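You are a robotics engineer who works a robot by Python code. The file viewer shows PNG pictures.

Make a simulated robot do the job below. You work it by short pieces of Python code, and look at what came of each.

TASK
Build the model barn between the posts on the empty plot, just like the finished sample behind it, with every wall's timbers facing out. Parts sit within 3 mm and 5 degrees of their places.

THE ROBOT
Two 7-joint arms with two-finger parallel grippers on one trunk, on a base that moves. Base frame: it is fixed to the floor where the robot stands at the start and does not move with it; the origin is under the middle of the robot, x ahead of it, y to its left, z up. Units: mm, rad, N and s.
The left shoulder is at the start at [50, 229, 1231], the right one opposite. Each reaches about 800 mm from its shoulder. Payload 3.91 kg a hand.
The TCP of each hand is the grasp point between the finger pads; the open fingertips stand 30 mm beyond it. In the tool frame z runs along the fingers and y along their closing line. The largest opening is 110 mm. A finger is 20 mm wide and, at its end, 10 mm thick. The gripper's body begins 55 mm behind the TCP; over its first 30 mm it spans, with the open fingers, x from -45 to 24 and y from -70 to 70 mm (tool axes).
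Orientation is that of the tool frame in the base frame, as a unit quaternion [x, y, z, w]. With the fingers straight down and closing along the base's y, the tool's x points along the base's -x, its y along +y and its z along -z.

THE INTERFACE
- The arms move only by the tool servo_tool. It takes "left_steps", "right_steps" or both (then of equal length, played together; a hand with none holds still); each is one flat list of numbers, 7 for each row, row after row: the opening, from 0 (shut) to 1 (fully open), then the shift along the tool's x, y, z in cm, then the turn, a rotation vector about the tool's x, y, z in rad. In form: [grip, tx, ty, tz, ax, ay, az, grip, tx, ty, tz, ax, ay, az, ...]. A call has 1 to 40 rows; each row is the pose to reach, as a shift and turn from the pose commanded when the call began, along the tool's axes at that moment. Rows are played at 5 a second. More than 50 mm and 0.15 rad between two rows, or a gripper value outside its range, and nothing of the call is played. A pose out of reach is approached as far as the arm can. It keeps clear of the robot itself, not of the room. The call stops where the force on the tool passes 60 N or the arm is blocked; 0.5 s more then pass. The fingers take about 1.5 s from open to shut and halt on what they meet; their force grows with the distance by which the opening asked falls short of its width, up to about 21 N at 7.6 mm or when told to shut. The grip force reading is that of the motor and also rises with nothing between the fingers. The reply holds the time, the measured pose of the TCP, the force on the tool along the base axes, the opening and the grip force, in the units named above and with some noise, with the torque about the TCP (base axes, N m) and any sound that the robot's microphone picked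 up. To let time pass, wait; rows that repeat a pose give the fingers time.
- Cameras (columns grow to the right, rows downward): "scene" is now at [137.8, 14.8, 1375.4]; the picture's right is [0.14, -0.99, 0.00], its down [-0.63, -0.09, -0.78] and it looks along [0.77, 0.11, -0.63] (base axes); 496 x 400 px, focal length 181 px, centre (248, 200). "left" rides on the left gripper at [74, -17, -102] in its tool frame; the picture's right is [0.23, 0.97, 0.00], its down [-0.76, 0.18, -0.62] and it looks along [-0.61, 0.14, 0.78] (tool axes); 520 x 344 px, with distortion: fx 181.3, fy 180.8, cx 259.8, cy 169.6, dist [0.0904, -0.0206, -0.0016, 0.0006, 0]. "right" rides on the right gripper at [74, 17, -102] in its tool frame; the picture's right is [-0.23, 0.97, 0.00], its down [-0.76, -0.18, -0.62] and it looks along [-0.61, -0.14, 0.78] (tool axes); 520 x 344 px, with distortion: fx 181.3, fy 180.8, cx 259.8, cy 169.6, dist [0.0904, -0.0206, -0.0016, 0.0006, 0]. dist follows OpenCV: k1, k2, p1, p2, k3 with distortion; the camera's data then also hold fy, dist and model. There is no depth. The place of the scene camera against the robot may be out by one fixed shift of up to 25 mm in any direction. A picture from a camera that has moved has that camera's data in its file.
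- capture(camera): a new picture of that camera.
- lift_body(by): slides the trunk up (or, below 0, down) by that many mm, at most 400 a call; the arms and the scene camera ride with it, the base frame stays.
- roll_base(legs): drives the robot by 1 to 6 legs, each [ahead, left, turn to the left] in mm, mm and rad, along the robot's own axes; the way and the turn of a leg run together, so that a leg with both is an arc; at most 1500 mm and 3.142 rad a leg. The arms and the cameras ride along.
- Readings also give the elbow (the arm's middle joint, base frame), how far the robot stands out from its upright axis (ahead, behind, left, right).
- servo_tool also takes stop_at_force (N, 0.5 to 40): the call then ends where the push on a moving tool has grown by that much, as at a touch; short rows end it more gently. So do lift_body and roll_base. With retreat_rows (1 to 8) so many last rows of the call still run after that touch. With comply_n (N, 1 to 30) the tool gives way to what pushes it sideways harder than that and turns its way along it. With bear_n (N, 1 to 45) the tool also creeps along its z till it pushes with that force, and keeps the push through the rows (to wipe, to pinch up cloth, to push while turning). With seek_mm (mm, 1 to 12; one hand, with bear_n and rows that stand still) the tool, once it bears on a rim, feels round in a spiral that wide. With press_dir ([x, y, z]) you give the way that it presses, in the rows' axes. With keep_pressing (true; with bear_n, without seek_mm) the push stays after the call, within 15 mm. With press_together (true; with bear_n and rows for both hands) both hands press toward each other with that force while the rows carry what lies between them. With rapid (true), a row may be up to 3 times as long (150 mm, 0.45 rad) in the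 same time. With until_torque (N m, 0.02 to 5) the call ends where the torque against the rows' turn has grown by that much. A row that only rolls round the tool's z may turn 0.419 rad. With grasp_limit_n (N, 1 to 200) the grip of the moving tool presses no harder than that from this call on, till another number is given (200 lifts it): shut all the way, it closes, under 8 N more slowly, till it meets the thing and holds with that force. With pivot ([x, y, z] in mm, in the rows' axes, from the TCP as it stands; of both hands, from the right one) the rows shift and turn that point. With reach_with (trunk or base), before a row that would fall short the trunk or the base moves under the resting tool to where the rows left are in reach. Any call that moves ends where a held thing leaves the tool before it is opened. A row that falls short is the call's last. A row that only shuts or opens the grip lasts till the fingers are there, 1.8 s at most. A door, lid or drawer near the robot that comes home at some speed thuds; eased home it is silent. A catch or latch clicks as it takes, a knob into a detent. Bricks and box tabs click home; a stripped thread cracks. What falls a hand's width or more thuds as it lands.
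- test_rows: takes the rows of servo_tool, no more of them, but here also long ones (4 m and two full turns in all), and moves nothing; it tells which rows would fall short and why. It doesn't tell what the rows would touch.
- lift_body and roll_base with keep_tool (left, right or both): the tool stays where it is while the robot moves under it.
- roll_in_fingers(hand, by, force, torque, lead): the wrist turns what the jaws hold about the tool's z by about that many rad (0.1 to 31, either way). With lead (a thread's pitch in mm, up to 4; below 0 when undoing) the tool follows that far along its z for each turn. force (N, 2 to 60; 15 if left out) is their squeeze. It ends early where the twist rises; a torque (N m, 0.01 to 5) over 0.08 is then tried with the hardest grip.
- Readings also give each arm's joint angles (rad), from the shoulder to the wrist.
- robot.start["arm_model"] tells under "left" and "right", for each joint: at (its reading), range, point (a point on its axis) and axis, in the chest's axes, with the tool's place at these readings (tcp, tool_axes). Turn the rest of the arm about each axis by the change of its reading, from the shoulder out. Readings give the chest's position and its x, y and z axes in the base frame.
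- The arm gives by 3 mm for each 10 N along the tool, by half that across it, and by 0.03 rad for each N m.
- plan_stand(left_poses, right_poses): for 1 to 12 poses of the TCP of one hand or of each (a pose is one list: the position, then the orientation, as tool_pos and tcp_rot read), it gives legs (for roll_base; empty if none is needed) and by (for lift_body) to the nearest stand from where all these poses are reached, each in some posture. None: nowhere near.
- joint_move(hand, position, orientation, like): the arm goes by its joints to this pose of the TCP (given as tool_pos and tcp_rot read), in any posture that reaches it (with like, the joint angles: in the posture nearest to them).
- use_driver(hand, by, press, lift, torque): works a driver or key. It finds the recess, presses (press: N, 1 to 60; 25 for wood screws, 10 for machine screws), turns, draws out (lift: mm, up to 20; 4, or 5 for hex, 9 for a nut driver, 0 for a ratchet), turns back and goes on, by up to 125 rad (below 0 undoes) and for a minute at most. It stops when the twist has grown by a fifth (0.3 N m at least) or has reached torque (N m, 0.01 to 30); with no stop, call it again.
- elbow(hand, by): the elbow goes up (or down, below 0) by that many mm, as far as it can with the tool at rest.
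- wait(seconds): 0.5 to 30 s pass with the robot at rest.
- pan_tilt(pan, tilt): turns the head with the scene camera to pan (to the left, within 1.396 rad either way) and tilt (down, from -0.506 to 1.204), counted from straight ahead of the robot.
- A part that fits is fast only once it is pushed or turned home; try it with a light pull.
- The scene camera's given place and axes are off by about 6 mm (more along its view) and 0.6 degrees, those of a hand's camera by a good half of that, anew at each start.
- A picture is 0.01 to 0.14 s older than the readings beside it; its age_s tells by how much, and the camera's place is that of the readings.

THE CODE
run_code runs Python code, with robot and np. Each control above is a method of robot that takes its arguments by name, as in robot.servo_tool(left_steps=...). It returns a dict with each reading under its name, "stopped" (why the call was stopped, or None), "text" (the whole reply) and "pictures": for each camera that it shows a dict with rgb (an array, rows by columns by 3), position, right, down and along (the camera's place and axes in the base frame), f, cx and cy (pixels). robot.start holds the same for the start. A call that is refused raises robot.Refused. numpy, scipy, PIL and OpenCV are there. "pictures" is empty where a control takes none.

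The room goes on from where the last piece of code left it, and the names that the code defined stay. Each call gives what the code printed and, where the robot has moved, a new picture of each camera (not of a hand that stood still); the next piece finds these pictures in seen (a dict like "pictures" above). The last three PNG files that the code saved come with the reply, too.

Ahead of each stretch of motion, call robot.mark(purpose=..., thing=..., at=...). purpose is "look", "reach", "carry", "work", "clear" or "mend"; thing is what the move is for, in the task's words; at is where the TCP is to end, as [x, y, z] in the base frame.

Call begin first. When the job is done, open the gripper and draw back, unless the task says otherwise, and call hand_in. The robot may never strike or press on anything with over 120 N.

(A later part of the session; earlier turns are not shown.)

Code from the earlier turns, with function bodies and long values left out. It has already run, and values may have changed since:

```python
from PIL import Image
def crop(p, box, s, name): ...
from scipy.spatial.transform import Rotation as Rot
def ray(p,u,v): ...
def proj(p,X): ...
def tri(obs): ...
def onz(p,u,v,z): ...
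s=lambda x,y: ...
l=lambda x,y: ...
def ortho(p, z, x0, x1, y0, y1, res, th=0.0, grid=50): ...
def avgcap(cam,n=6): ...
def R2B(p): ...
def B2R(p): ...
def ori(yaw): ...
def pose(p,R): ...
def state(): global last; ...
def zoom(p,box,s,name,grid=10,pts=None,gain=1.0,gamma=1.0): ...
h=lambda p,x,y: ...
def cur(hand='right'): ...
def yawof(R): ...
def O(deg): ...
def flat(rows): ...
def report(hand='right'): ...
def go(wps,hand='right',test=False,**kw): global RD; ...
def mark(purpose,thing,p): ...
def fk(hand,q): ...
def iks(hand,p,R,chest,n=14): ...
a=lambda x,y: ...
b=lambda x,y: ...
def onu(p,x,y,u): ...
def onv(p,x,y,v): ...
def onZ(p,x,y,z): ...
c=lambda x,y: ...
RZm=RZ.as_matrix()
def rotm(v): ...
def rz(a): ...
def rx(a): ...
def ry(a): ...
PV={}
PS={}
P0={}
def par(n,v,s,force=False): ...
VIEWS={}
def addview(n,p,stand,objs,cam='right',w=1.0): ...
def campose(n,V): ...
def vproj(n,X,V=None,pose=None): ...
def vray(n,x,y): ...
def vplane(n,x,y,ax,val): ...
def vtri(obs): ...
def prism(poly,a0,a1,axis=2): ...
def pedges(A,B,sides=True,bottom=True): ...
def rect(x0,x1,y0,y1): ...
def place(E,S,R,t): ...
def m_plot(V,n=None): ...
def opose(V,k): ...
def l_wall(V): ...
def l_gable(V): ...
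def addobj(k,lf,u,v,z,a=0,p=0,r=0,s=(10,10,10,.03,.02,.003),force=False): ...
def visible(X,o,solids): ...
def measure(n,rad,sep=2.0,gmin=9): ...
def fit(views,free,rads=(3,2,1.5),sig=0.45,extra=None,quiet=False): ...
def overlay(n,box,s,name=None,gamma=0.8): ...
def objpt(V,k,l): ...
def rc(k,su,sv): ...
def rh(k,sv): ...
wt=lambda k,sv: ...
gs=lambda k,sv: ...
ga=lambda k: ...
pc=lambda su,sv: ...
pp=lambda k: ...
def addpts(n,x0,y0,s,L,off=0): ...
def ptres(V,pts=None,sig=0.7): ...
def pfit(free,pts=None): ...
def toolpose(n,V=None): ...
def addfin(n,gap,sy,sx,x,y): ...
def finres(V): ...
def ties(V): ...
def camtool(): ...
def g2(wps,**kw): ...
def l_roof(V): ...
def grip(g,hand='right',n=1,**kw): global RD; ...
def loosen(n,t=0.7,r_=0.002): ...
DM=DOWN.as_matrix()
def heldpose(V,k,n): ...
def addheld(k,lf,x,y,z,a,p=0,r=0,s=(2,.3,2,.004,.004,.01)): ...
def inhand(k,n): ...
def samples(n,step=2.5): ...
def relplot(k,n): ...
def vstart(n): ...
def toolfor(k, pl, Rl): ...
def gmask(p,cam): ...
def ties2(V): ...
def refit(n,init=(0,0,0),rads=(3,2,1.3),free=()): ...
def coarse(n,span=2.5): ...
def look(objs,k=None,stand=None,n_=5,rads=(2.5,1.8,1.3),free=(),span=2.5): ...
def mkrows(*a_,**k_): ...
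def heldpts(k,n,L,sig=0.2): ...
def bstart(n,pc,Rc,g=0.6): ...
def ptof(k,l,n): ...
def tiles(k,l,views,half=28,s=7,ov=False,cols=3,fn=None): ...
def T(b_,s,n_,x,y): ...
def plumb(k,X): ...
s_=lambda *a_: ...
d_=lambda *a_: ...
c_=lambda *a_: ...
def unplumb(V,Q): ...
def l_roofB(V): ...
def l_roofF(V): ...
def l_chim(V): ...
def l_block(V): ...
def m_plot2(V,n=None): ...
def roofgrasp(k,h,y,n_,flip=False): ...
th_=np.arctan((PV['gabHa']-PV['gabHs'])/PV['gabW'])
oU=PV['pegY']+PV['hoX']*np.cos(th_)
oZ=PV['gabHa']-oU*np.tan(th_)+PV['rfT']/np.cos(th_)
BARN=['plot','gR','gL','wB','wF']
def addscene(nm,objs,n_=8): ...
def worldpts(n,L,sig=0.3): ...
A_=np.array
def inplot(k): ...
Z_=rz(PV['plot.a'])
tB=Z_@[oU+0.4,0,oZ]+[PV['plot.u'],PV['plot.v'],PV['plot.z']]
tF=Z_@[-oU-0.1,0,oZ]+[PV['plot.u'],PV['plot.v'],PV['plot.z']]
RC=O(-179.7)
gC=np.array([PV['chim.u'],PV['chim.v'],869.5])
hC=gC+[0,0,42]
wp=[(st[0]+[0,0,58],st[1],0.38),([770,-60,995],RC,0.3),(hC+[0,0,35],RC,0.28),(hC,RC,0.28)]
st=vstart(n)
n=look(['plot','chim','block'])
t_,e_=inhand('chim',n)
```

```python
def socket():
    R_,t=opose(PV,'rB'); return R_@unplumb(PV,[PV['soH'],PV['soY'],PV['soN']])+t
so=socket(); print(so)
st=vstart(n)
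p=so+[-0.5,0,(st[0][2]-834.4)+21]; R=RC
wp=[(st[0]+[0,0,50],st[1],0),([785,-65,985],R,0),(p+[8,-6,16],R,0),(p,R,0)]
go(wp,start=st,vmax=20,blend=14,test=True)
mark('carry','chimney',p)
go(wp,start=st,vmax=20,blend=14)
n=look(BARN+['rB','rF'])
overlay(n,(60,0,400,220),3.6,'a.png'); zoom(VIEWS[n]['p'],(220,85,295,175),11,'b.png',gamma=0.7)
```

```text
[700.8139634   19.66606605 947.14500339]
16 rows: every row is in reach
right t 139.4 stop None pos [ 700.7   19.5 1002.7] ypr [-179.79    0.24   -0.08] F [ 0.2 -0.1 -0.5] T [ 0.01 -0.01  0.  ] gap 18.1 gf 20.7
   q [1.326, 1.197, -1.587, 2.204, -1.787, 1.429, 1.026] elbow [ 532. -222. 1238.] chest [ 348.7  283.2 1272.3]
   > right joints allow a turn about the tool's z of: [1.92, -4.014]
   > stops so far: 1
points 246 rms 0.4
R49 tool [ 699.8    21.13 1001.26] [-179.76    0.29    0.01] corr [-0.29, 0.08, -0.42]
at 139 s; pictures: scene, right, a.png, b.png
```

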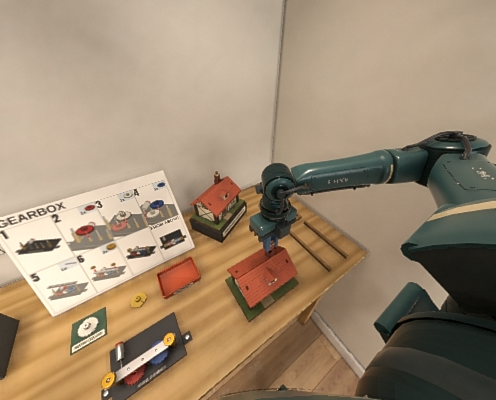

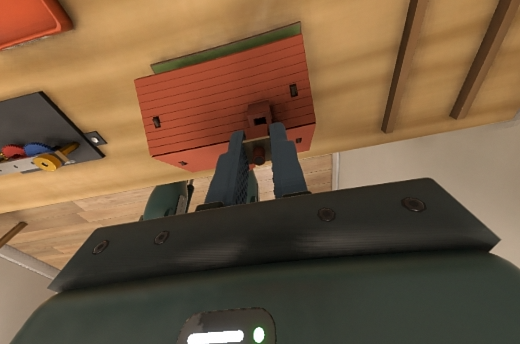

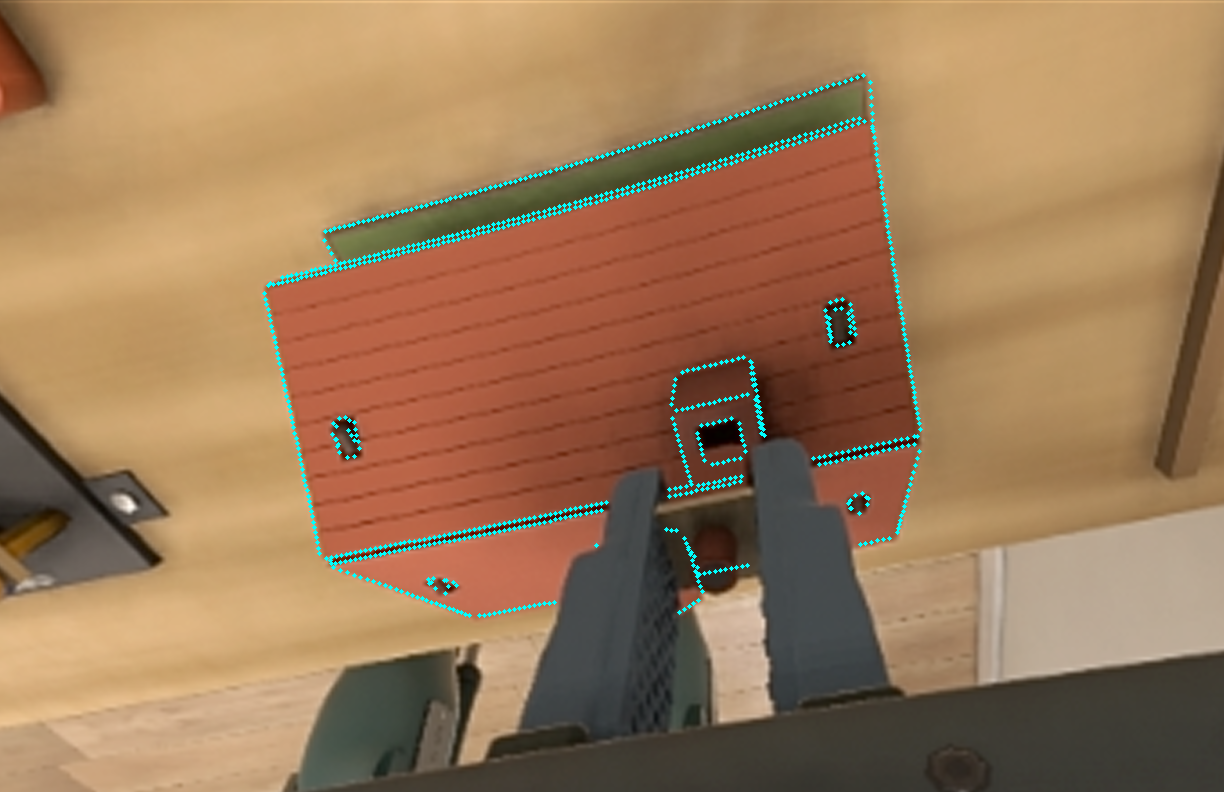

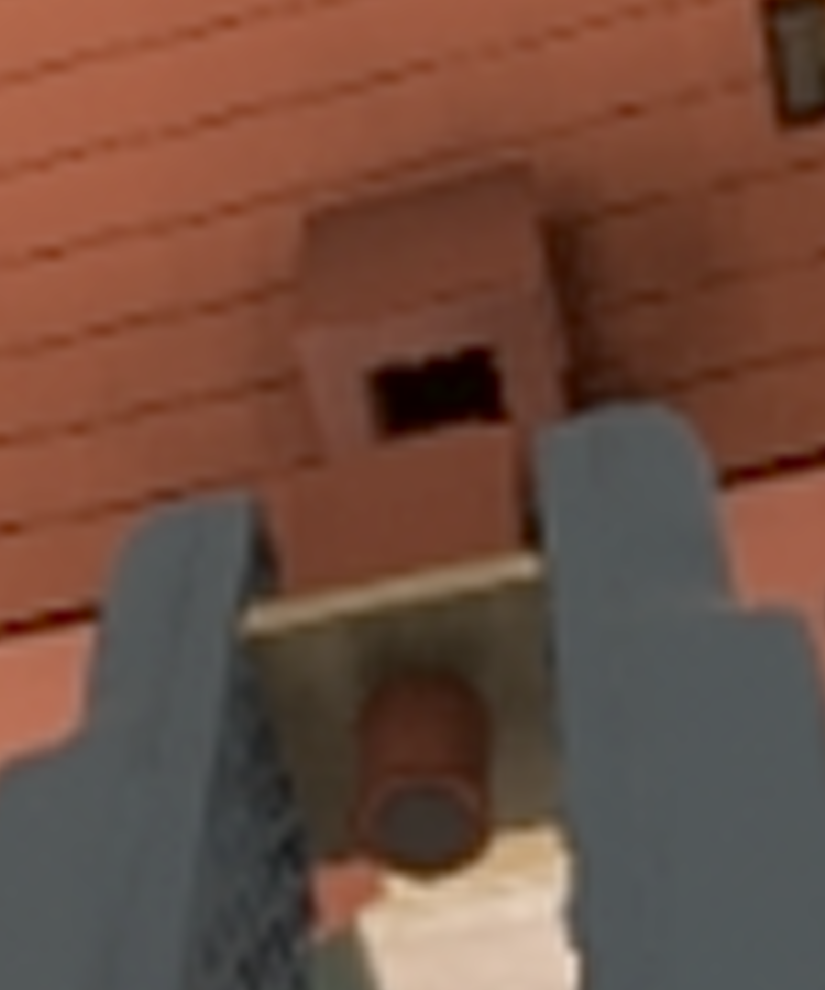

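```python
par('chZ1',37,2,True); par('chZ2',39,2,True); par('chC',9.5,.5,True); par('chB',8,.3,True); par('chZ0',12.5,2,True); par('chK',14,.5,True)
cpt=lambda n_,s_,x0,y0,L:[('chim',l,A_([x0,y0])+A_(q)/s_) for l,q in L]
def chimpts(n_,L,sig=0.25,k='chim'):
    def f(V):
        R_,t=(heldpose(V,k,n_) if k.startswith('h') else opose(V,k))
        return np.concatenate([(vproj(n_,R_@np.array(l(V),float)+t,V)[0]-xy)/sig for l,xy in L])
    return f
capc=lambda su,sv:(lambda V:(su*V['chC'],sv*V['chC'],V['chZ2']))
bodc=lambda su,sv:(lambda V:(su*V['chB'],sv*V['chB'],V['chZ0']))
e47=chimpts('R47',[(l,A_([220,95])+A_(q)/8) for l,q in [(capc(1,1),(170,370)),(capc(1,-1),(378,322)),(capc(-1,-1),(417,497)),(capc(-1,1),(228,540)),(bodc(1,1),(208,255)),(bodc(1,-1),(362,222))]])
U2=['R4','R6','R30','R33','R34','R35','R37','R46','R47']
for n_ in U2: VIEWS[n_]['objs_all']=VIEWS[n_]['objs']
VIEWS['R37']['objs']=['roofF0','chim','block']
sv_=dict(PV)
addobj('roofF0',l_roofF,633.75,-204.57,840.61,a=.0058,p=.0043,r=-.0008); addobj('roofB0',l_roofB,741.74,-203.92,840.81,a=3.1474,p=.0045,r=-.0005)
for n_ in ('R4','R6','R33','R34','R35'): VIEWS[n_]['objs']=[{'roofF':'roofF0','roofB':'roofB0'}.get(k,k) for k in VIEWS[n_]['objs']]
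VIEWS['R37']['objs']=['roofF0','chim','block','hRB']
fit(U2,['chZ0','chZ1','chZ2','chC','chB','chK','chim.','R46.','R47.'],rads=(1.8,1.3,1.2),extra=e47); print((e47(PV)*.25).round(1))
VIEWS['R48']['objs']=['plot','block']; 
refit('R48',(0,0,0),rads=(1.8,1.3)); t_,e_=inhand('chim','R48'); print(t_)
addheld('hC',l_chim,*t_,np.pi,0,0,s=(.7,.4,.7,.01,.02,.02))
VIEWS[n]['objs']=BARN+['rB','rF','hC']
eC=chimpts(n,[(l,A_([220,85])+A_(q)/11) for l,q in [(capc(1,1),(243,633)),(capc(1,-1),(540,572)),(bodc(1,-1),(513,422))]],k='hC')
fit([n],[n+'.','hC.'],rads=(1.8,1.3),extra=eC); print((eC(PV)*.25).round(1))
def chimrel(n_):
    R_,t=heldpose(PV,'hC',n_); return (R_@[0,0,PV['chZ0']]+t-socket()).round(2),(R_@[0,0,PV['chZ0']-7]+t-socket()).round(2),np.degrees(Rot.from_matrix(R_).as_euler('ZYX')).round(2)
print(chimrel(n))
Image.fromarray(np.hstack([overlay('R47',(220,95,295,175),8,gamma=0.7),overlay(n,(220,90,295,170),8,gamma=0.7)])).save('a.png')
tiles(None,(808.6,-85.6,850),['R33','R34','R37'],half=45,s=5,ov=True,fn='b.png');
```

```text
points 3516 rms 0.25
chB 7.84(0.05), chC 9.32(0.06), chZ0 13.94(0.19), chZ1 38.70(0.25), chZ2 38.54(0.23), chK 14.00(0.06), chim.u 808.47(0.09), chim.v -85.81(0.13), chim.z 820.69(0.21), chim.a 0.0108(0.0042), chim.p -0.0002(0.0010), chim.r 0.0001(0.0010)
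[-0.2 -0.1  0.1  0.3  0.4  0.3 -0.2 -0.4 -0.1 -0.1 -0.2 -0.3]
points 111 rms 0.19
R48 tool [808.11 -85.07 870.69] [-179.85    0.1    -0.02] corr [0.21, 0.48, 1.27]
[ -0.45061191   0.73366288 -50.00364122]
points 274 rms 0.39
hC.u -0.22(0.35), hC.v 0.43(0.24), hC.z -49.52(0.56), hC.a 3.1443(0.0077), hC.p -0.0062(0.0079), hC.r -0.0107(0.0070)
[ 0.1 -0.  -0.1  0.1  0.  -0.1]
(array([-1.07,  1.19, 18.51]), array([-1.07,  1.12, 11.51]), array([ 0.39, -0.06, -0.61]))
at 139 s; pictures: a.png, b.png
```

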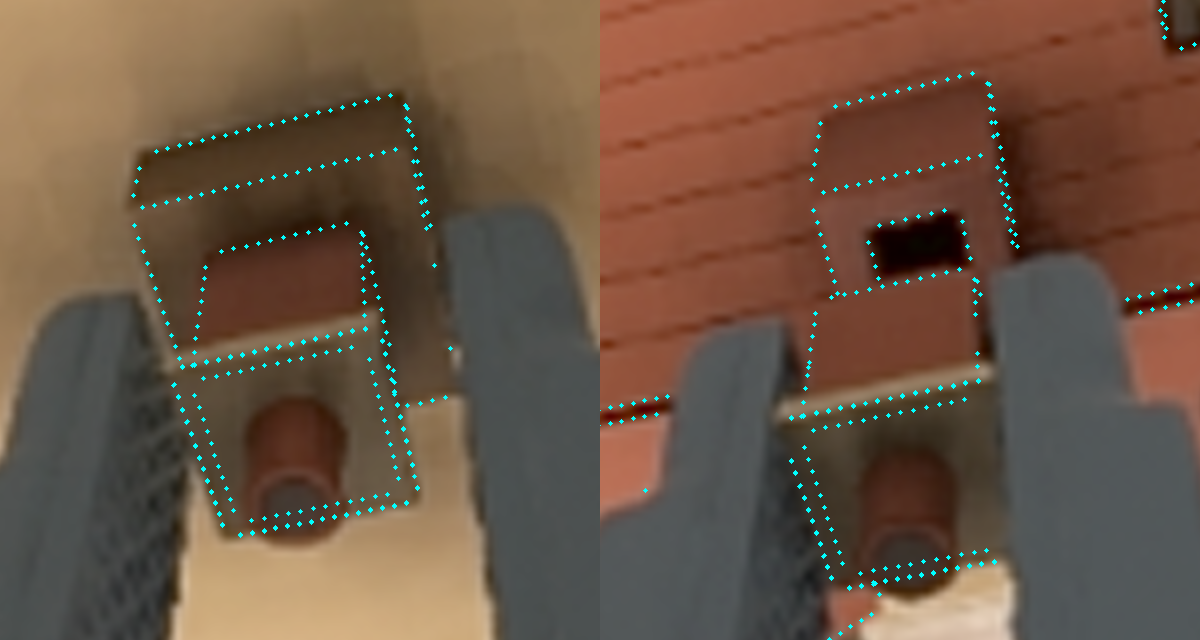

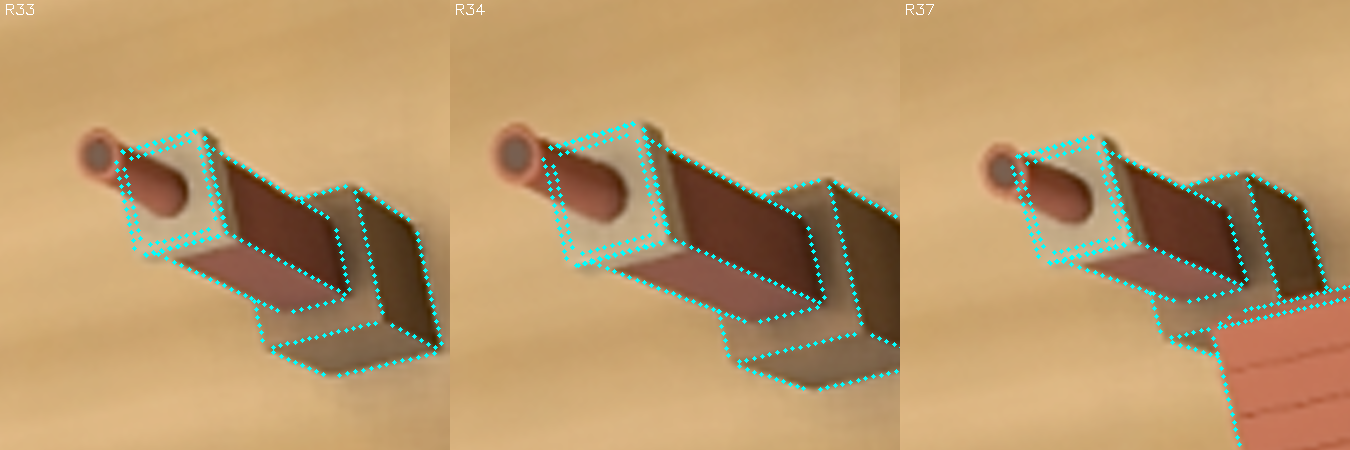

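```python
par('chZ1',35.6,0.3,True)
fit([n],[n+'.','hC.'],rads=(1.5,1.2),extra=eC); print(chimrel(n))
def toolforchim(dz,du=0,dv=0):
    Ro=rz(PV['rB.a']-np.pi); po=socket()+[du,dv,dz]-Ro@[0,0,PV['chZ0']]
    R_,p_=opose(PV,'hC'); Ru=Ro@R_.T; return po-Ru@p_,Rot.from_matrix(RZm@Ru@DM)
p,R=toolforchim(9.5); print(p,yawof(R))
mark('carry','chimney',p)
go([(p,R,0)],start=vstart(n),vmax=4,nmin=3)
n=look(BARN+['rB','rF','hC'])
print(chimrel(n))
Image.fromarray(np.hstack([zoom(VIEWS[n]['p'],(220,90,295,170),8,None,gamma=0.7),overlay(n,(220,90,295,170),8,gamma=0.7)])).save('a.png')
```

```text
points 276 rms 0.38
hC.u -0.22(0.35), hC.v 0.43(0.24), hC.z -49.50(0.57), hC.a 3.1439(0.0077), hC.p -0.0062(0.0079), hC.r -0.0109(0.0071)
(array([-1.09,  1.19, 18.5 ]), array([-1.08,  1.12, 11.51]), array([ 0.37, -0.06, -0.61]))
[700.89906206  19.55813553 992.20850788] [-179.82    0.36    0.62]
right t 140.8 stop None pos [701.8  17.2 991.7] ypr [-179.68   -0.17    0.32] F [-0.6  0.2 -0.6] T [ 0.02 -0.03 -0.03] gap 18.1 gf 21.1
   q [1.302, 1.203, -1.595, 2.19, -1.81, 1.398, 1.014] elbow [ 529. -226. 1237.] chest [ 348.7  283.2 1272.3]
   > right joints allow a turn about the tool's z of: [1.92, -4.014]
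   > stops so far: 1
points 272 rms 0.39
R50 tool [700.97  19.05 991.39] [-179.76    0.13    0.44] corr [-0.53, 0.47, -1.51]
(array([ 0.21, -0.62,  8.68]), array([ 0.24, -0.64,  1.68]), array([ 0.37, -0.23, -0.19]))
at 141 s; pictures: scene, right, a.png
```

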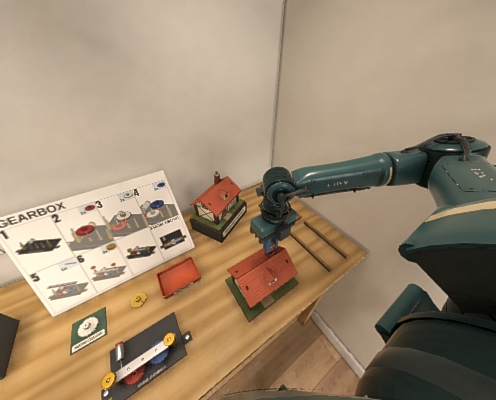

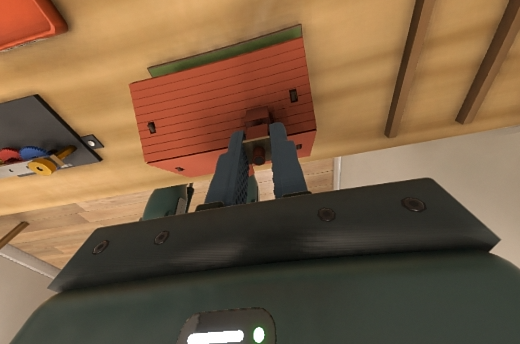

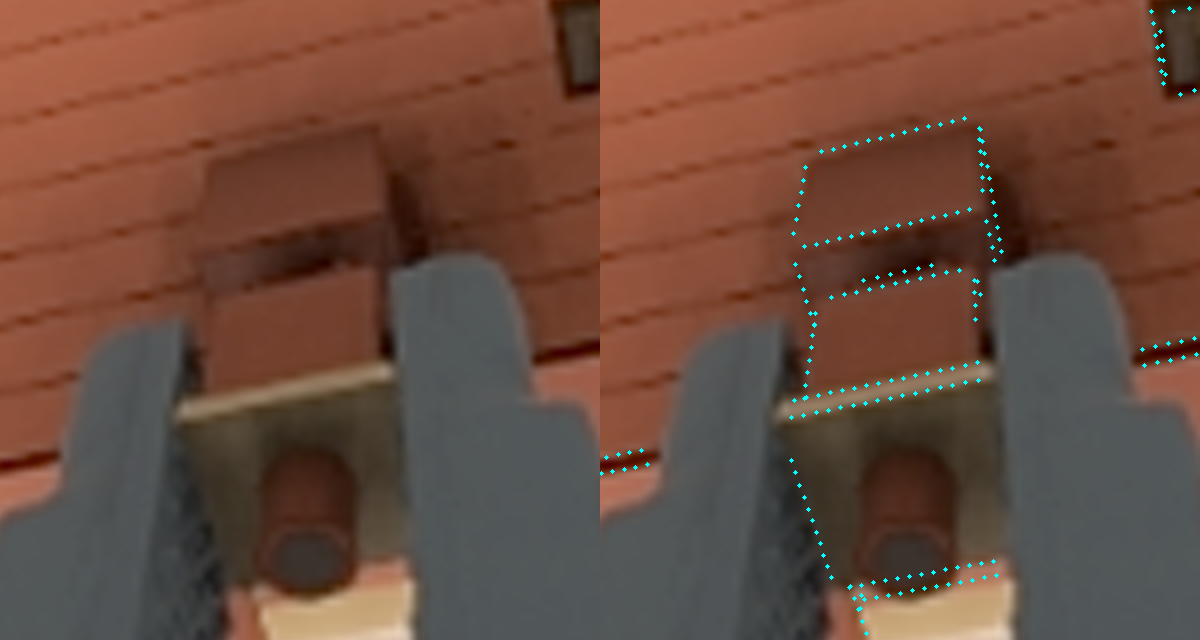

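```python
st=bstart(n,p,R,0.7)
p1,R=toolforchim(8.3); p,R=toolforchim(-2.5)
mark('carry','chimney',p)
go([(p1,R,0),(p,R,0)],start=st,vmax=1.0,blend=0.3,ease=False,stop_at_force=3)
n=look(BARN+['rB','rF','hC'],free=['hC.'])
print(chimrel(n))
Image.fromarray(np.hstack([zoom(VIEWS[n]['p'],(220,90,295,170),8,None,gamma=0.7),overlay(n,(220,90,295,170),8,gamma=0.7)])).save('a.png')
S51=avgcap('scene',8); zoom(S51,(215,215,315,325),9,'b.png',gamma=0.8)
```

```text
right t 142.5 stop stopped in row 6 (right hand): the force on the tool changed by as much as was asked; the commanded pose now lies on the row's line, as far along as the tool got pos [700.2  17.  989.9] ypr [-179.8     0.23    0.73] F [-0.5  0.1  0.2] T [-0.03  0.02  0.  ] gap 18.1 gf 21.1
   q [1.297, 1.199, -1.595, 2.183, -1.805, 1.395, 1.009] elbow [ 530. -226. 1236.] chest [ 348.6  283.2 1272.3]
   > right joints allow a turn about the tool's z of: [1.92, -4.014]
   > stops so far: 1
   > stopped in row 6 (right hand): the force on the tool changed by as much as was asked; the commanded pose now lies on the row's line, as far along as the tool got
points 289 rms 0.39
hC.u -0.25(0.48), hC.v 0.53(0.35), hC.z -49.64(0.62), hC.a 3.1419(0.0094), hC.p -0.0096(0.0115), hC.r -0.0139(0.0135)
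R51 tool [700.54  19.4  988.97] [-179.81    0.54    0.77] corr [-0.47, 0.15, -1.88]
(array([-0.49, -0.13,  6.13]), array([-0.49, -0.13, -0.87]), array([ 0.21, -0.01, -0.03]))
at 142 s; pictures: scene, a.png, b.png
```

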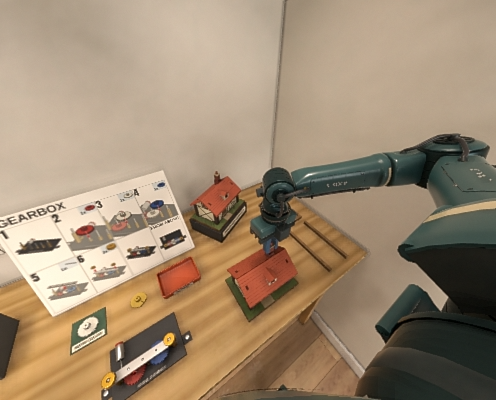

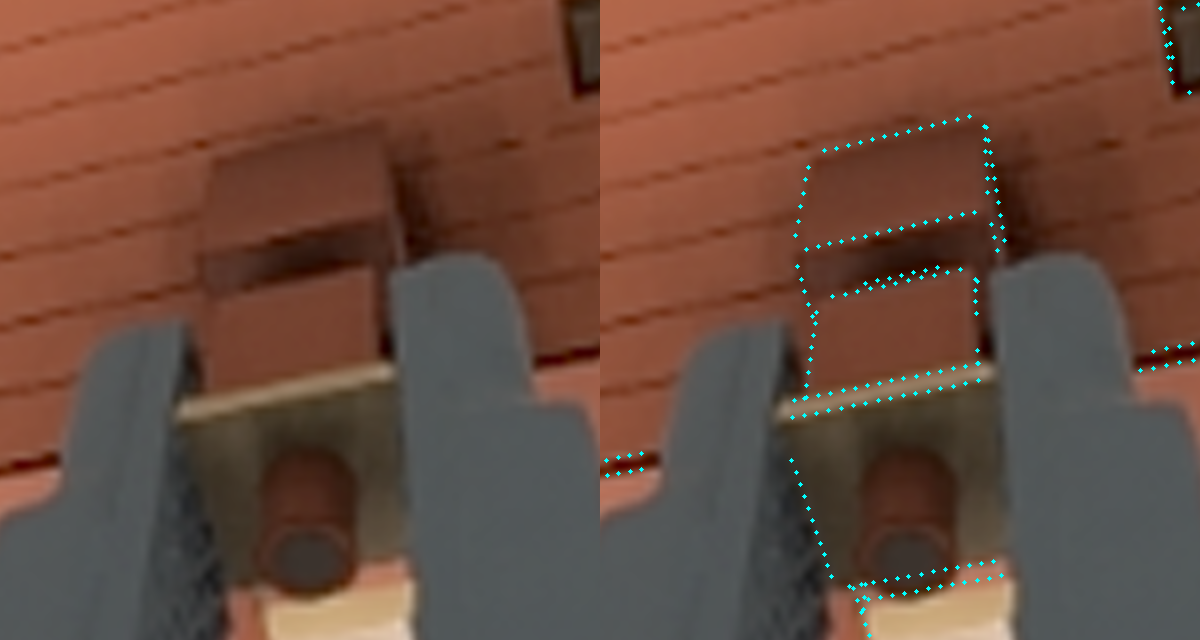

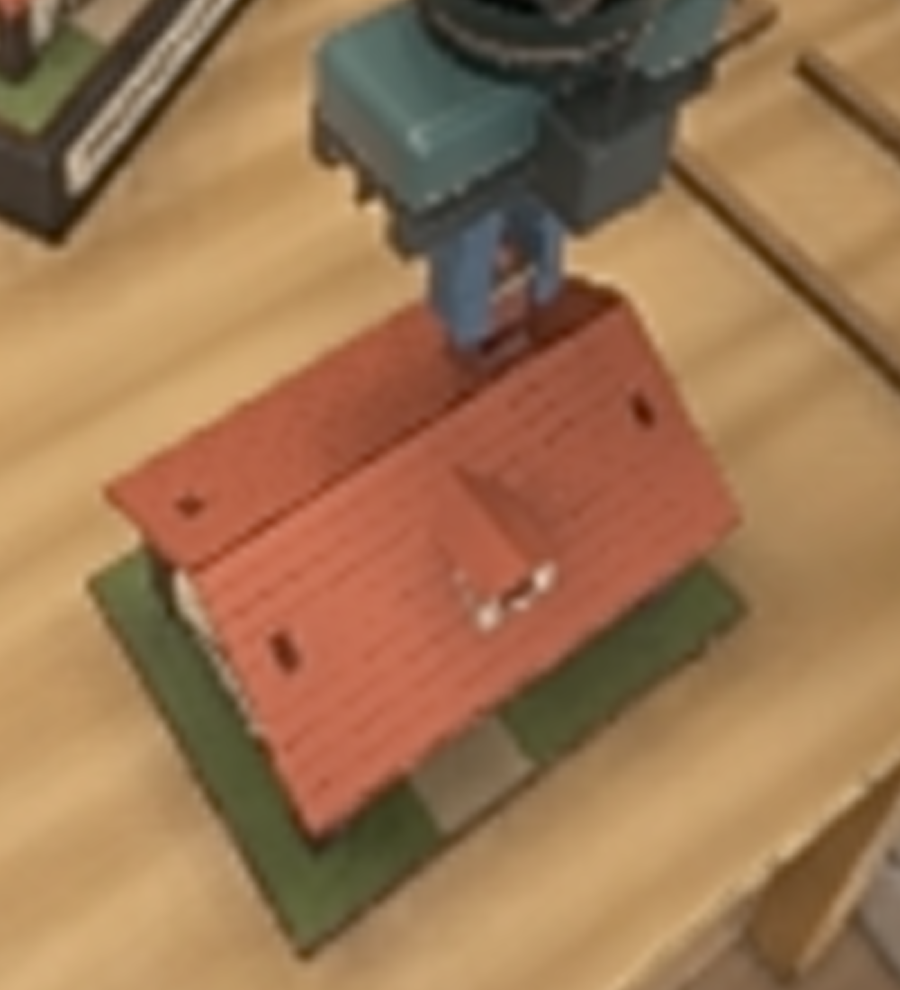

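```python
mark('work','chimney',toolforchim(0)[0])
RD=robot.servo_tool(right_steps=[0,0,0,0,0,0,0]*3,bear_n=4,seek_mm=2); report()
n=look(BARN+['rB','rF','hC'],free=['hC.'])
print(chimrel(n))
Image.fromarray(np.hstack([zoom(VIEWS[n]['p'],(220,90,295,170),8,None,gamma=0.7),overlay(n,(220,90,295,170),8,gamma=0.7)])).save('a.png')
```

```text
right t 160.4 stop None pos [698.8  18.2 983.2] ypr [-178.87   -0.12    0.79] F [2.8 0.2 3. ] T [-0.03 -0.09  0.01] gap 18.1 gf 20.7
   q [1.227, 1.197, -1.543, 2.187, -1.84, 1.393, 0.998] elbow [ 527. -227. 1227.] chest [ 348.9  283.1 1272.2]
   > right joints allow a turn about the tool's z of: [1.92, -4.014]
   > the right tool went since the first touch: [-1.8, 0.3, 0.0]
   > stops so far: 1
points 295 rms 0.32
hC.u -0.17(0.54), hC.v 0.54(0.35), hC.z -49.62(0.63), hC.a 3.1417(0.0095), hC.p -0.0084(0.0132), hC.r -0.0131(0.0139)
R52 tool [699.63  19.61 981.59] [-178.83   -0.04    0.84] corr [1.09, -1.18, -1.21]
(array([-1.1 ,  0.11, -1.23]), array([-1.03,  0.12, -8.23]), array([ 1.17, -0.54,  0.09]))
at 160 s; pictures: scene, right, a.png
```

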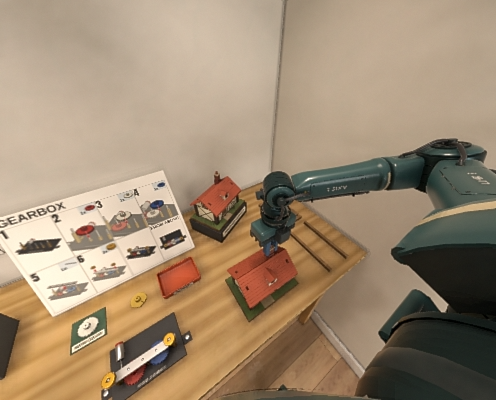

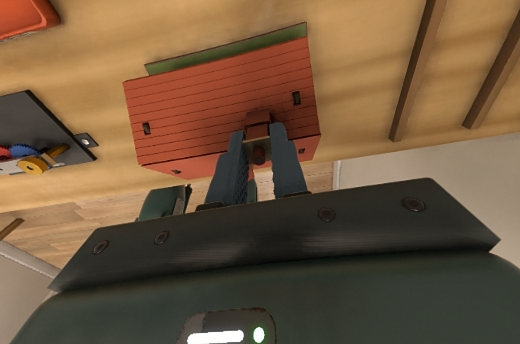

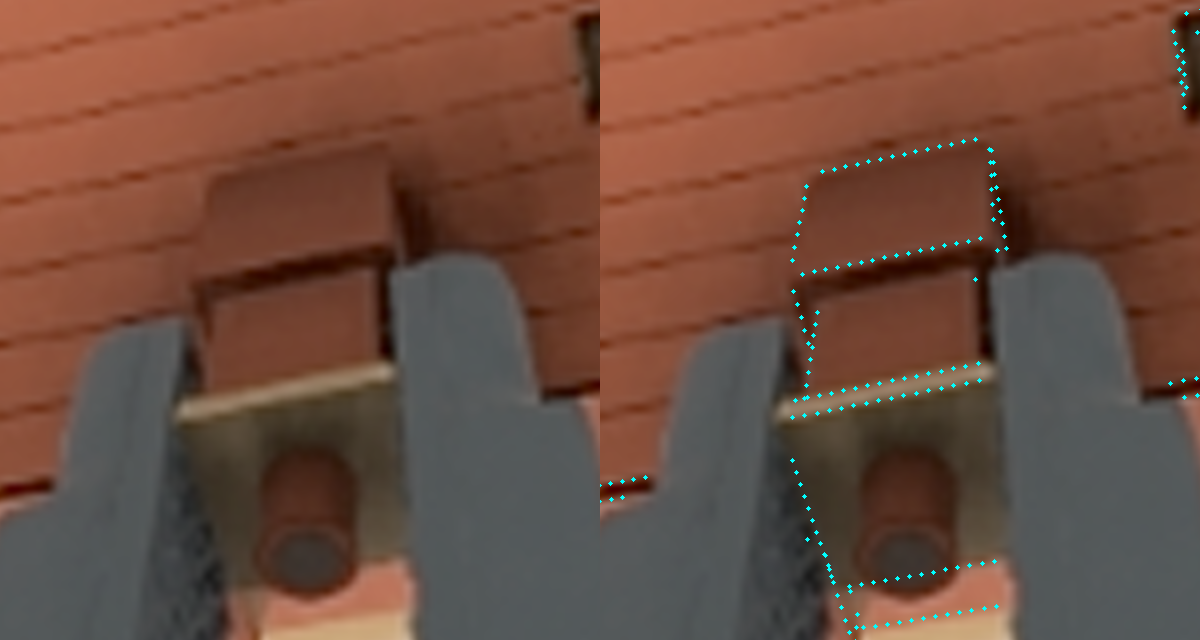

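```python
mark('clear','chimney',[720,-60,1085])
grip(0.3)
st=camtool()
go([(st[0]+[0,0,62],st[1],0.3),([720,-60,1085],O(-179.7),0.8)],start=st,vmax=22,blend=14)
so=socket(); addobj('chS',l_chim,so[0],so[1],so[2]-PV['chZ0'],a=PV['plot.a'],s=(2,2,2,.05,.03,.03),force=True)
n=look(BARN+['rB','rF','chS','block'])
overlay(n,(60,0,400,220),3.6,'a.png'); zoom(VIEWS[n]['p'],(100,10,290,190),6,'b.png',gamma=0.8)
SF=avgcap('scene',8); zoom(SF,(180,160,330,330),6,'c.png',gamma=0.85)
```

```text
right t 160.9 stop None pos [699.   20.5 981.4] ypr [-178.87    0.08    0.24] F [ 0.1 -0.1  0.9] T [-0.01  0.03 -0.02] gap 32.7 gf 0.0
   q [1.223, 1.19, -1.548, 2.185, -1.847, 1.4, 1.005] elbow [ 530. -225. 1229.] chest [ 348.6  283.1 1272.2]
   > right joints allow a turn about the tool's z of: [1.92, -4.014]
   > stops so far: 1
right t 163.5 stop None pos [ 718.1  -64.6 1085.2] ypr [179.4    0.02   0.58] F [ 1.1  0.4 -0.4] T [ 0.02 -0.04  0.  ] gap 88.0 gf 0.0
   q [1.388, 1.391, -1.356, 2.096, -1.576, 1.613, 0.721] elbow [ 477. -247. 1262.] chest [ 348.7  283.2 1272.3]
   > right joints allow a turn about the tool's z of: [2.269, -3.665]
   > stops so far: 1
points 215 rms 0.46
R53 tool [ 717.77  -61.88 1083.47] [179.5    0.1    0.55] corr [-1.14, 0.78, -2.44]
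at 164 s; pictures: scene, right, a.png, b.png, c.png
```

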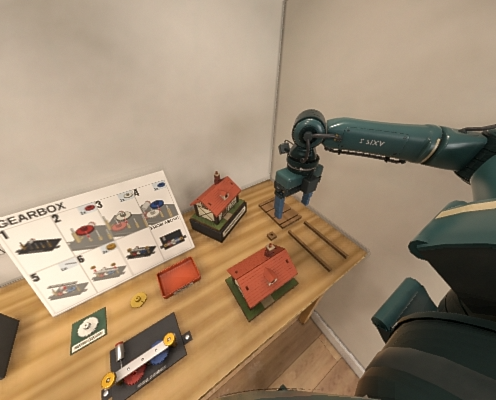

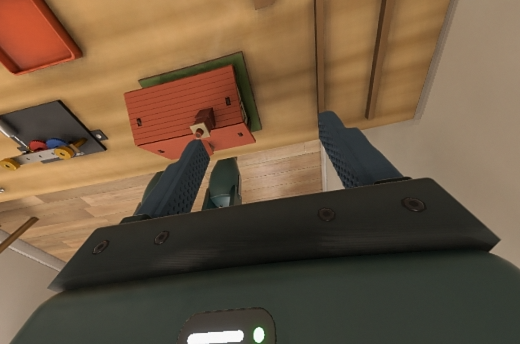

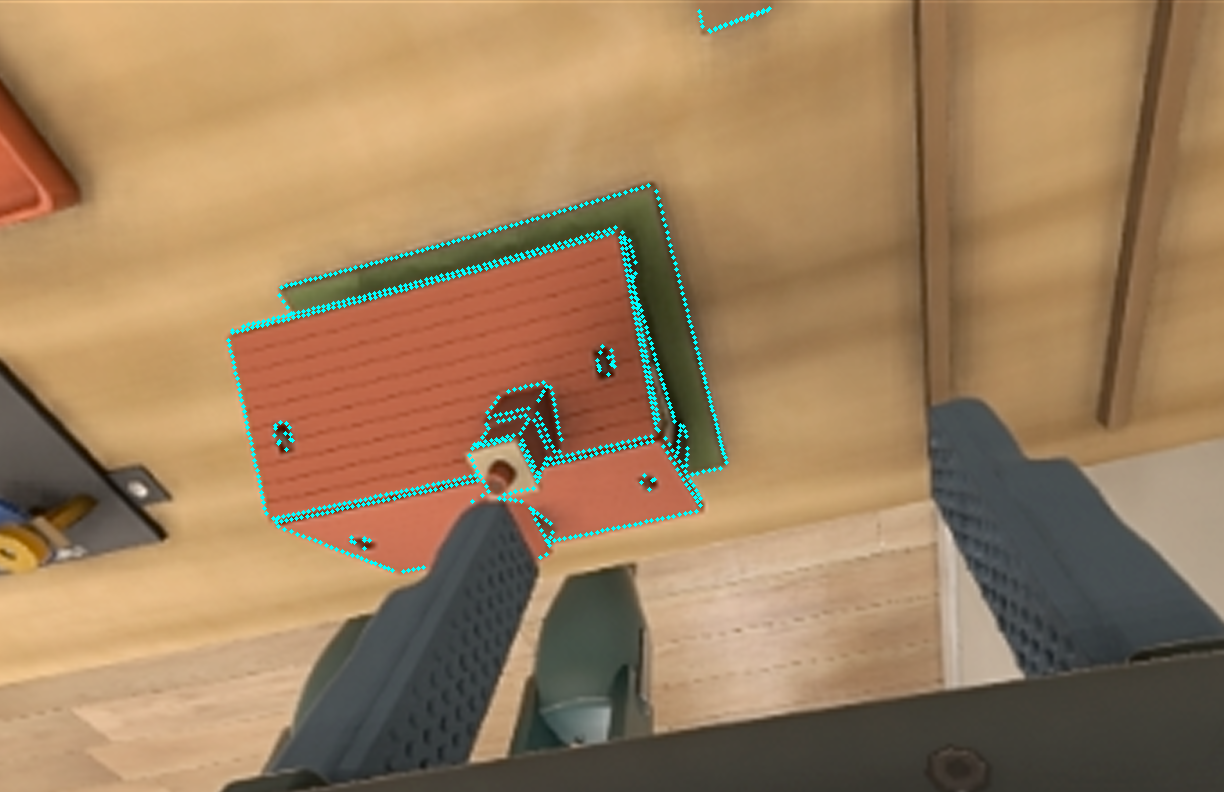

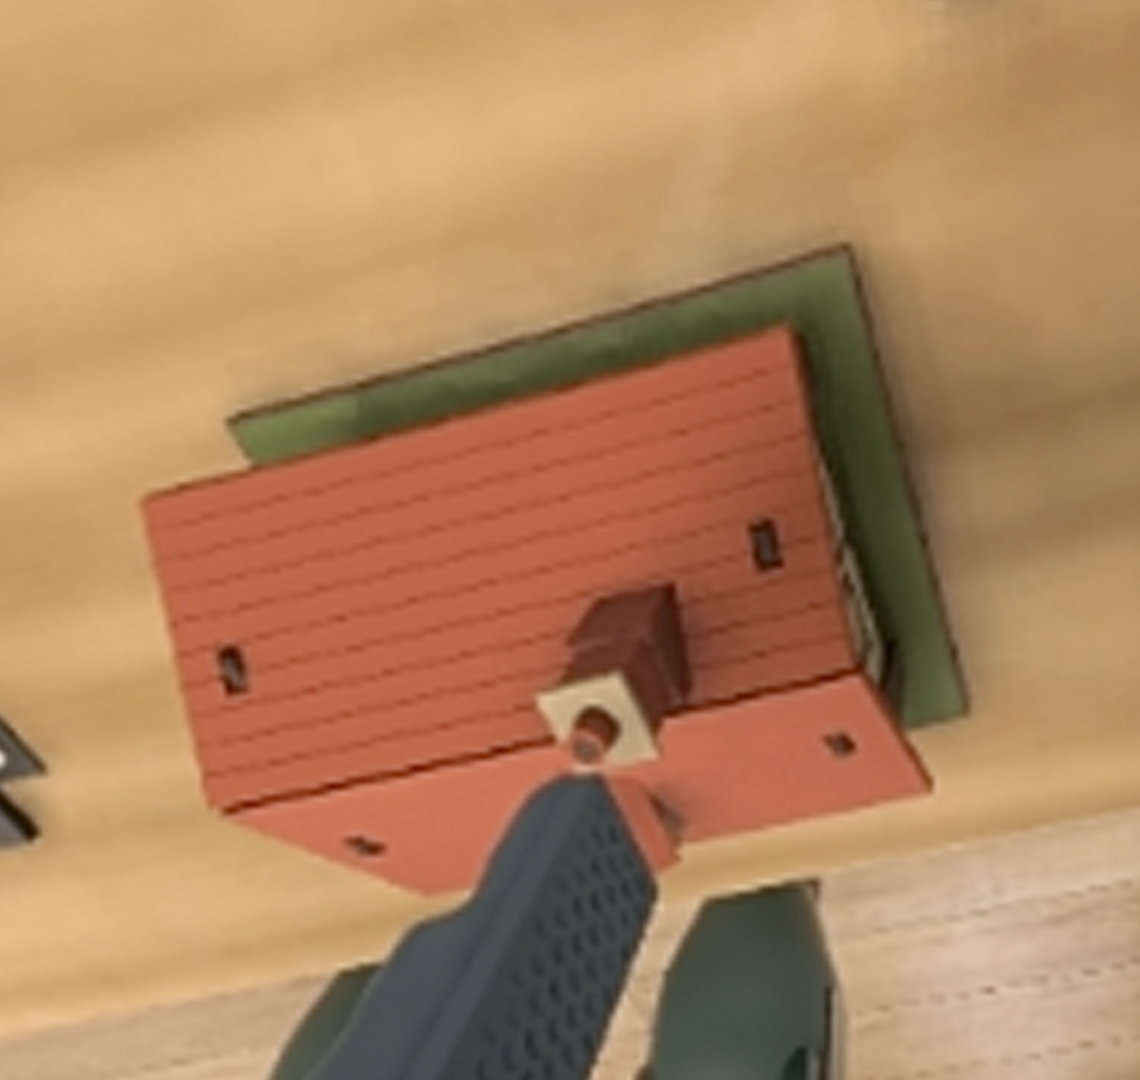

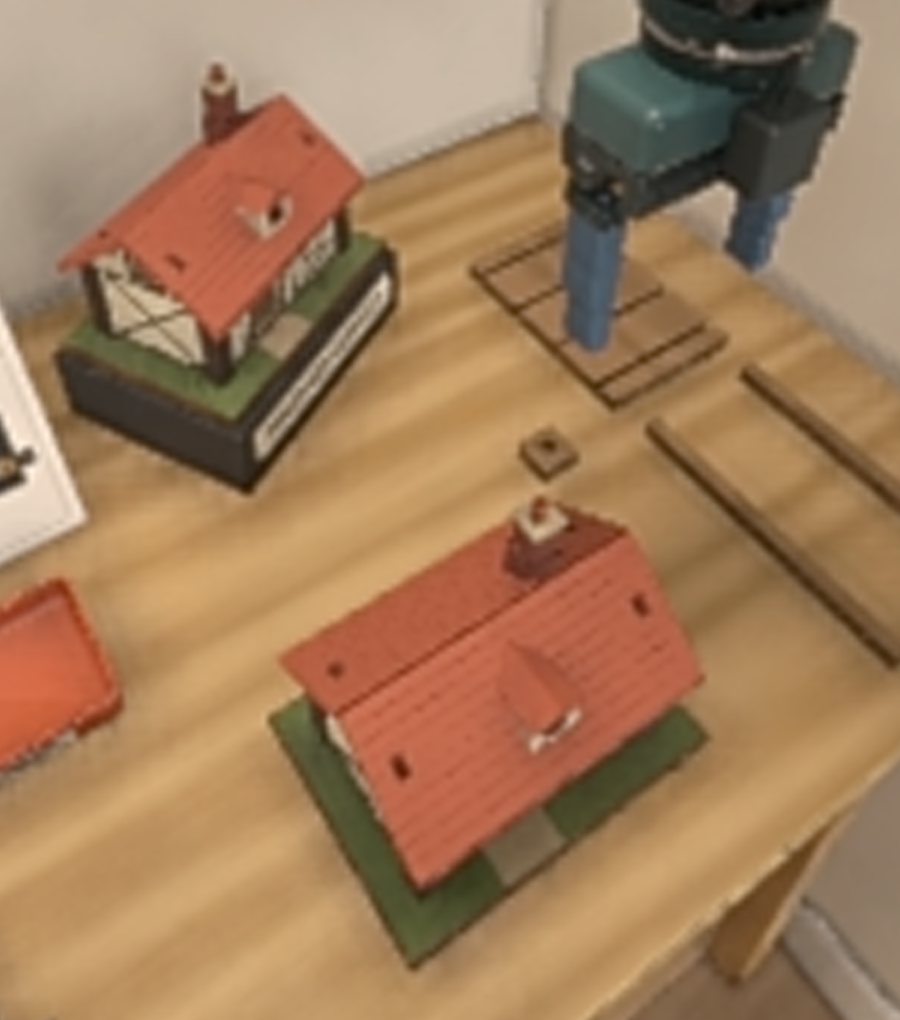

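```python
addscene('SF',BARN+['rB','rF','chS','block'])
fit(['SF'],['SF.'],rads=(1.5,1.2),quiet=True)
for k in ('rB','rF'):
    for a_,s__ in zip('uvzapr',(3,3,3,.03,.03,.03)): PS[k+'.'+a_]=s__
fit([n,'SF'],[n+'.','SF.','rB.','rF.','chS.'],rads=(1.5,1.2,1.0),quiet=True)
print('wanted roof origins: +-%.1f, 0, %.1f'%(oU,oZ))
for k in ('rB','rF','chS'): print(k,inplot(k))
R_,t_=opose(PV,'chS'); print('chimney foot - socket top',(R_@[0,0,PV['chZ0']]+t_-socket()).round(1))
overlay('SF',(215,225,315,330),9,'a.png')
```

```text
points 111 rms 0.34
points 321 rms 0.28
wanted roof origins: +-32.9, 0, 83.9
rB (array([31.95,  1.14, 86.03]), array([179.62, -37.26,   0.56]))
rF (array([-34.73,   0.45,  85.73]), array([  0.13, -37.56,  -0.08]))
chS (array([ 13.81, -35.92, 102.52]), array([ 0.06, -0.22, -0.05]))
chimney foot - socket top [ 1.1 -1.2 -2.3]
at 164 s; pictures: a.png
```

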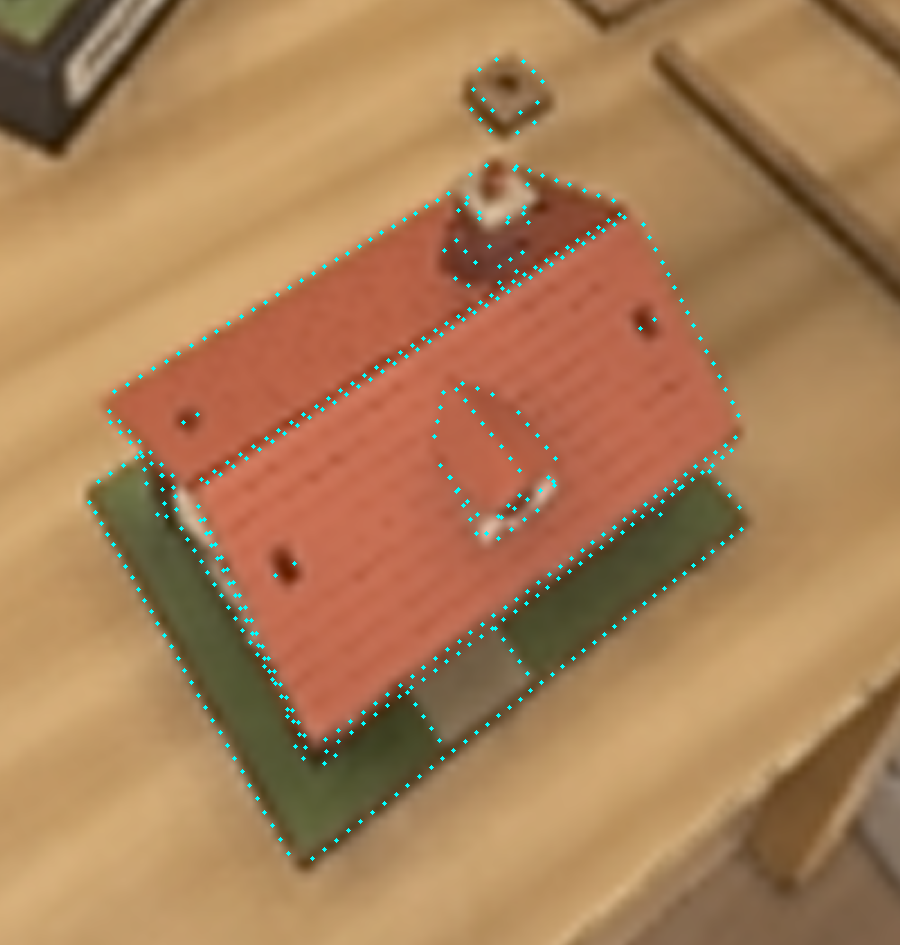

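```python
for k,t in (('rB',tB),('rF',tF)):
    for a_,x in zip('uvzapr',list(t)+[PV['plot.a']+(np.pi if k=='rB' else 0),-th_,0]): PV[k+'.'+a_]=P0[k+'.'+a_]=float(x)
refit('R53',(-1,0.7,-2),rads=(1.5,1.2))
rows_=[]
for ov in (False,True):
    for X in ([686.1+26.4,-14.1,921],[686.1+26,125.5,921]):
        ims=[]
        for n_ in ('R39','R49','R52','R53'):
            c_=vproj(n_,A_(X))[0].round().astype(int); box=(c_[0]-11,c_[1]-11,c_[0]+11,c_[1]+11)
            ims.append(overlay(n_,box,13,gamma=0.55) if ov else zoom(VIEWS[n_]['p'],box,13,None,gamma=0.55))
        rows_.append(np.hstack(ims))
Image.fromarray(np.vstack(rows_)).save('a.png')
PS['rB.u']=PS['rF.u']=PS['rB.z']=PS['rF.z']=1.5
fit(['R52','R53'],['R52.','R53.','rB.','rF.'],rads=(1.3,1.0),quiet=True)
for k in ('rB','rF'): print(k,inplot(k))
```

```text
points 216 rms 0.46
R53 tool [ 718.43  -62.62 1084.1 ] [179.52   0.01   0.55] corr [-0.62, 0.06, -1.7]
points 486 rms 0.26
rB (array([32.96,  1.04, 84.79]), array([179.91, -37.59,   0.12]))
rF (array([-33.5 ,   0.02,  84.63]), array([  0.08, -37.58,  -0.05]))
at 164 s; pictures: a.png
```

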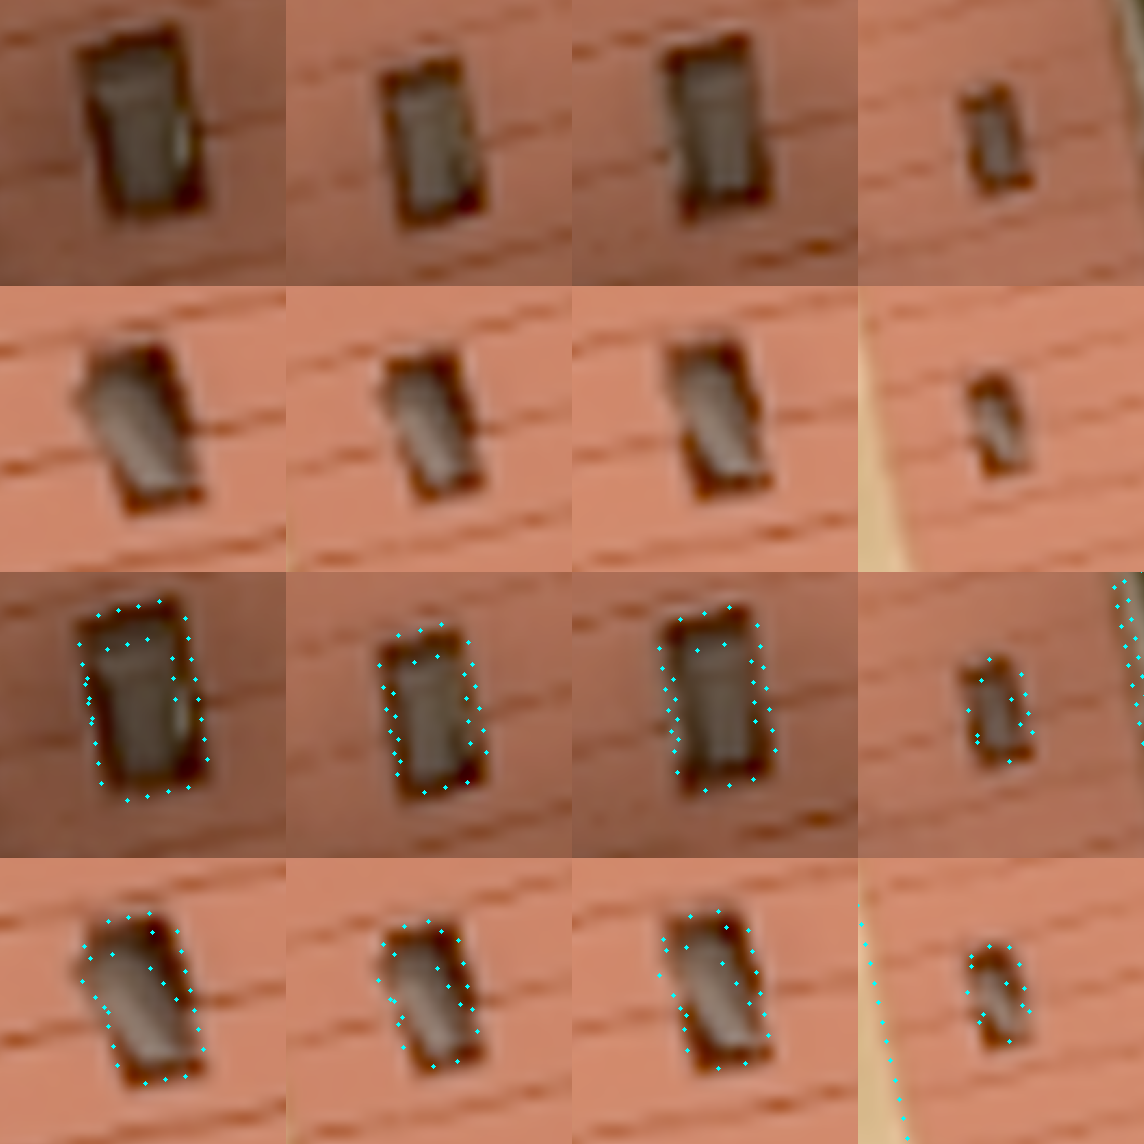

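Request:
hand_in()

```text
Handed in.
```

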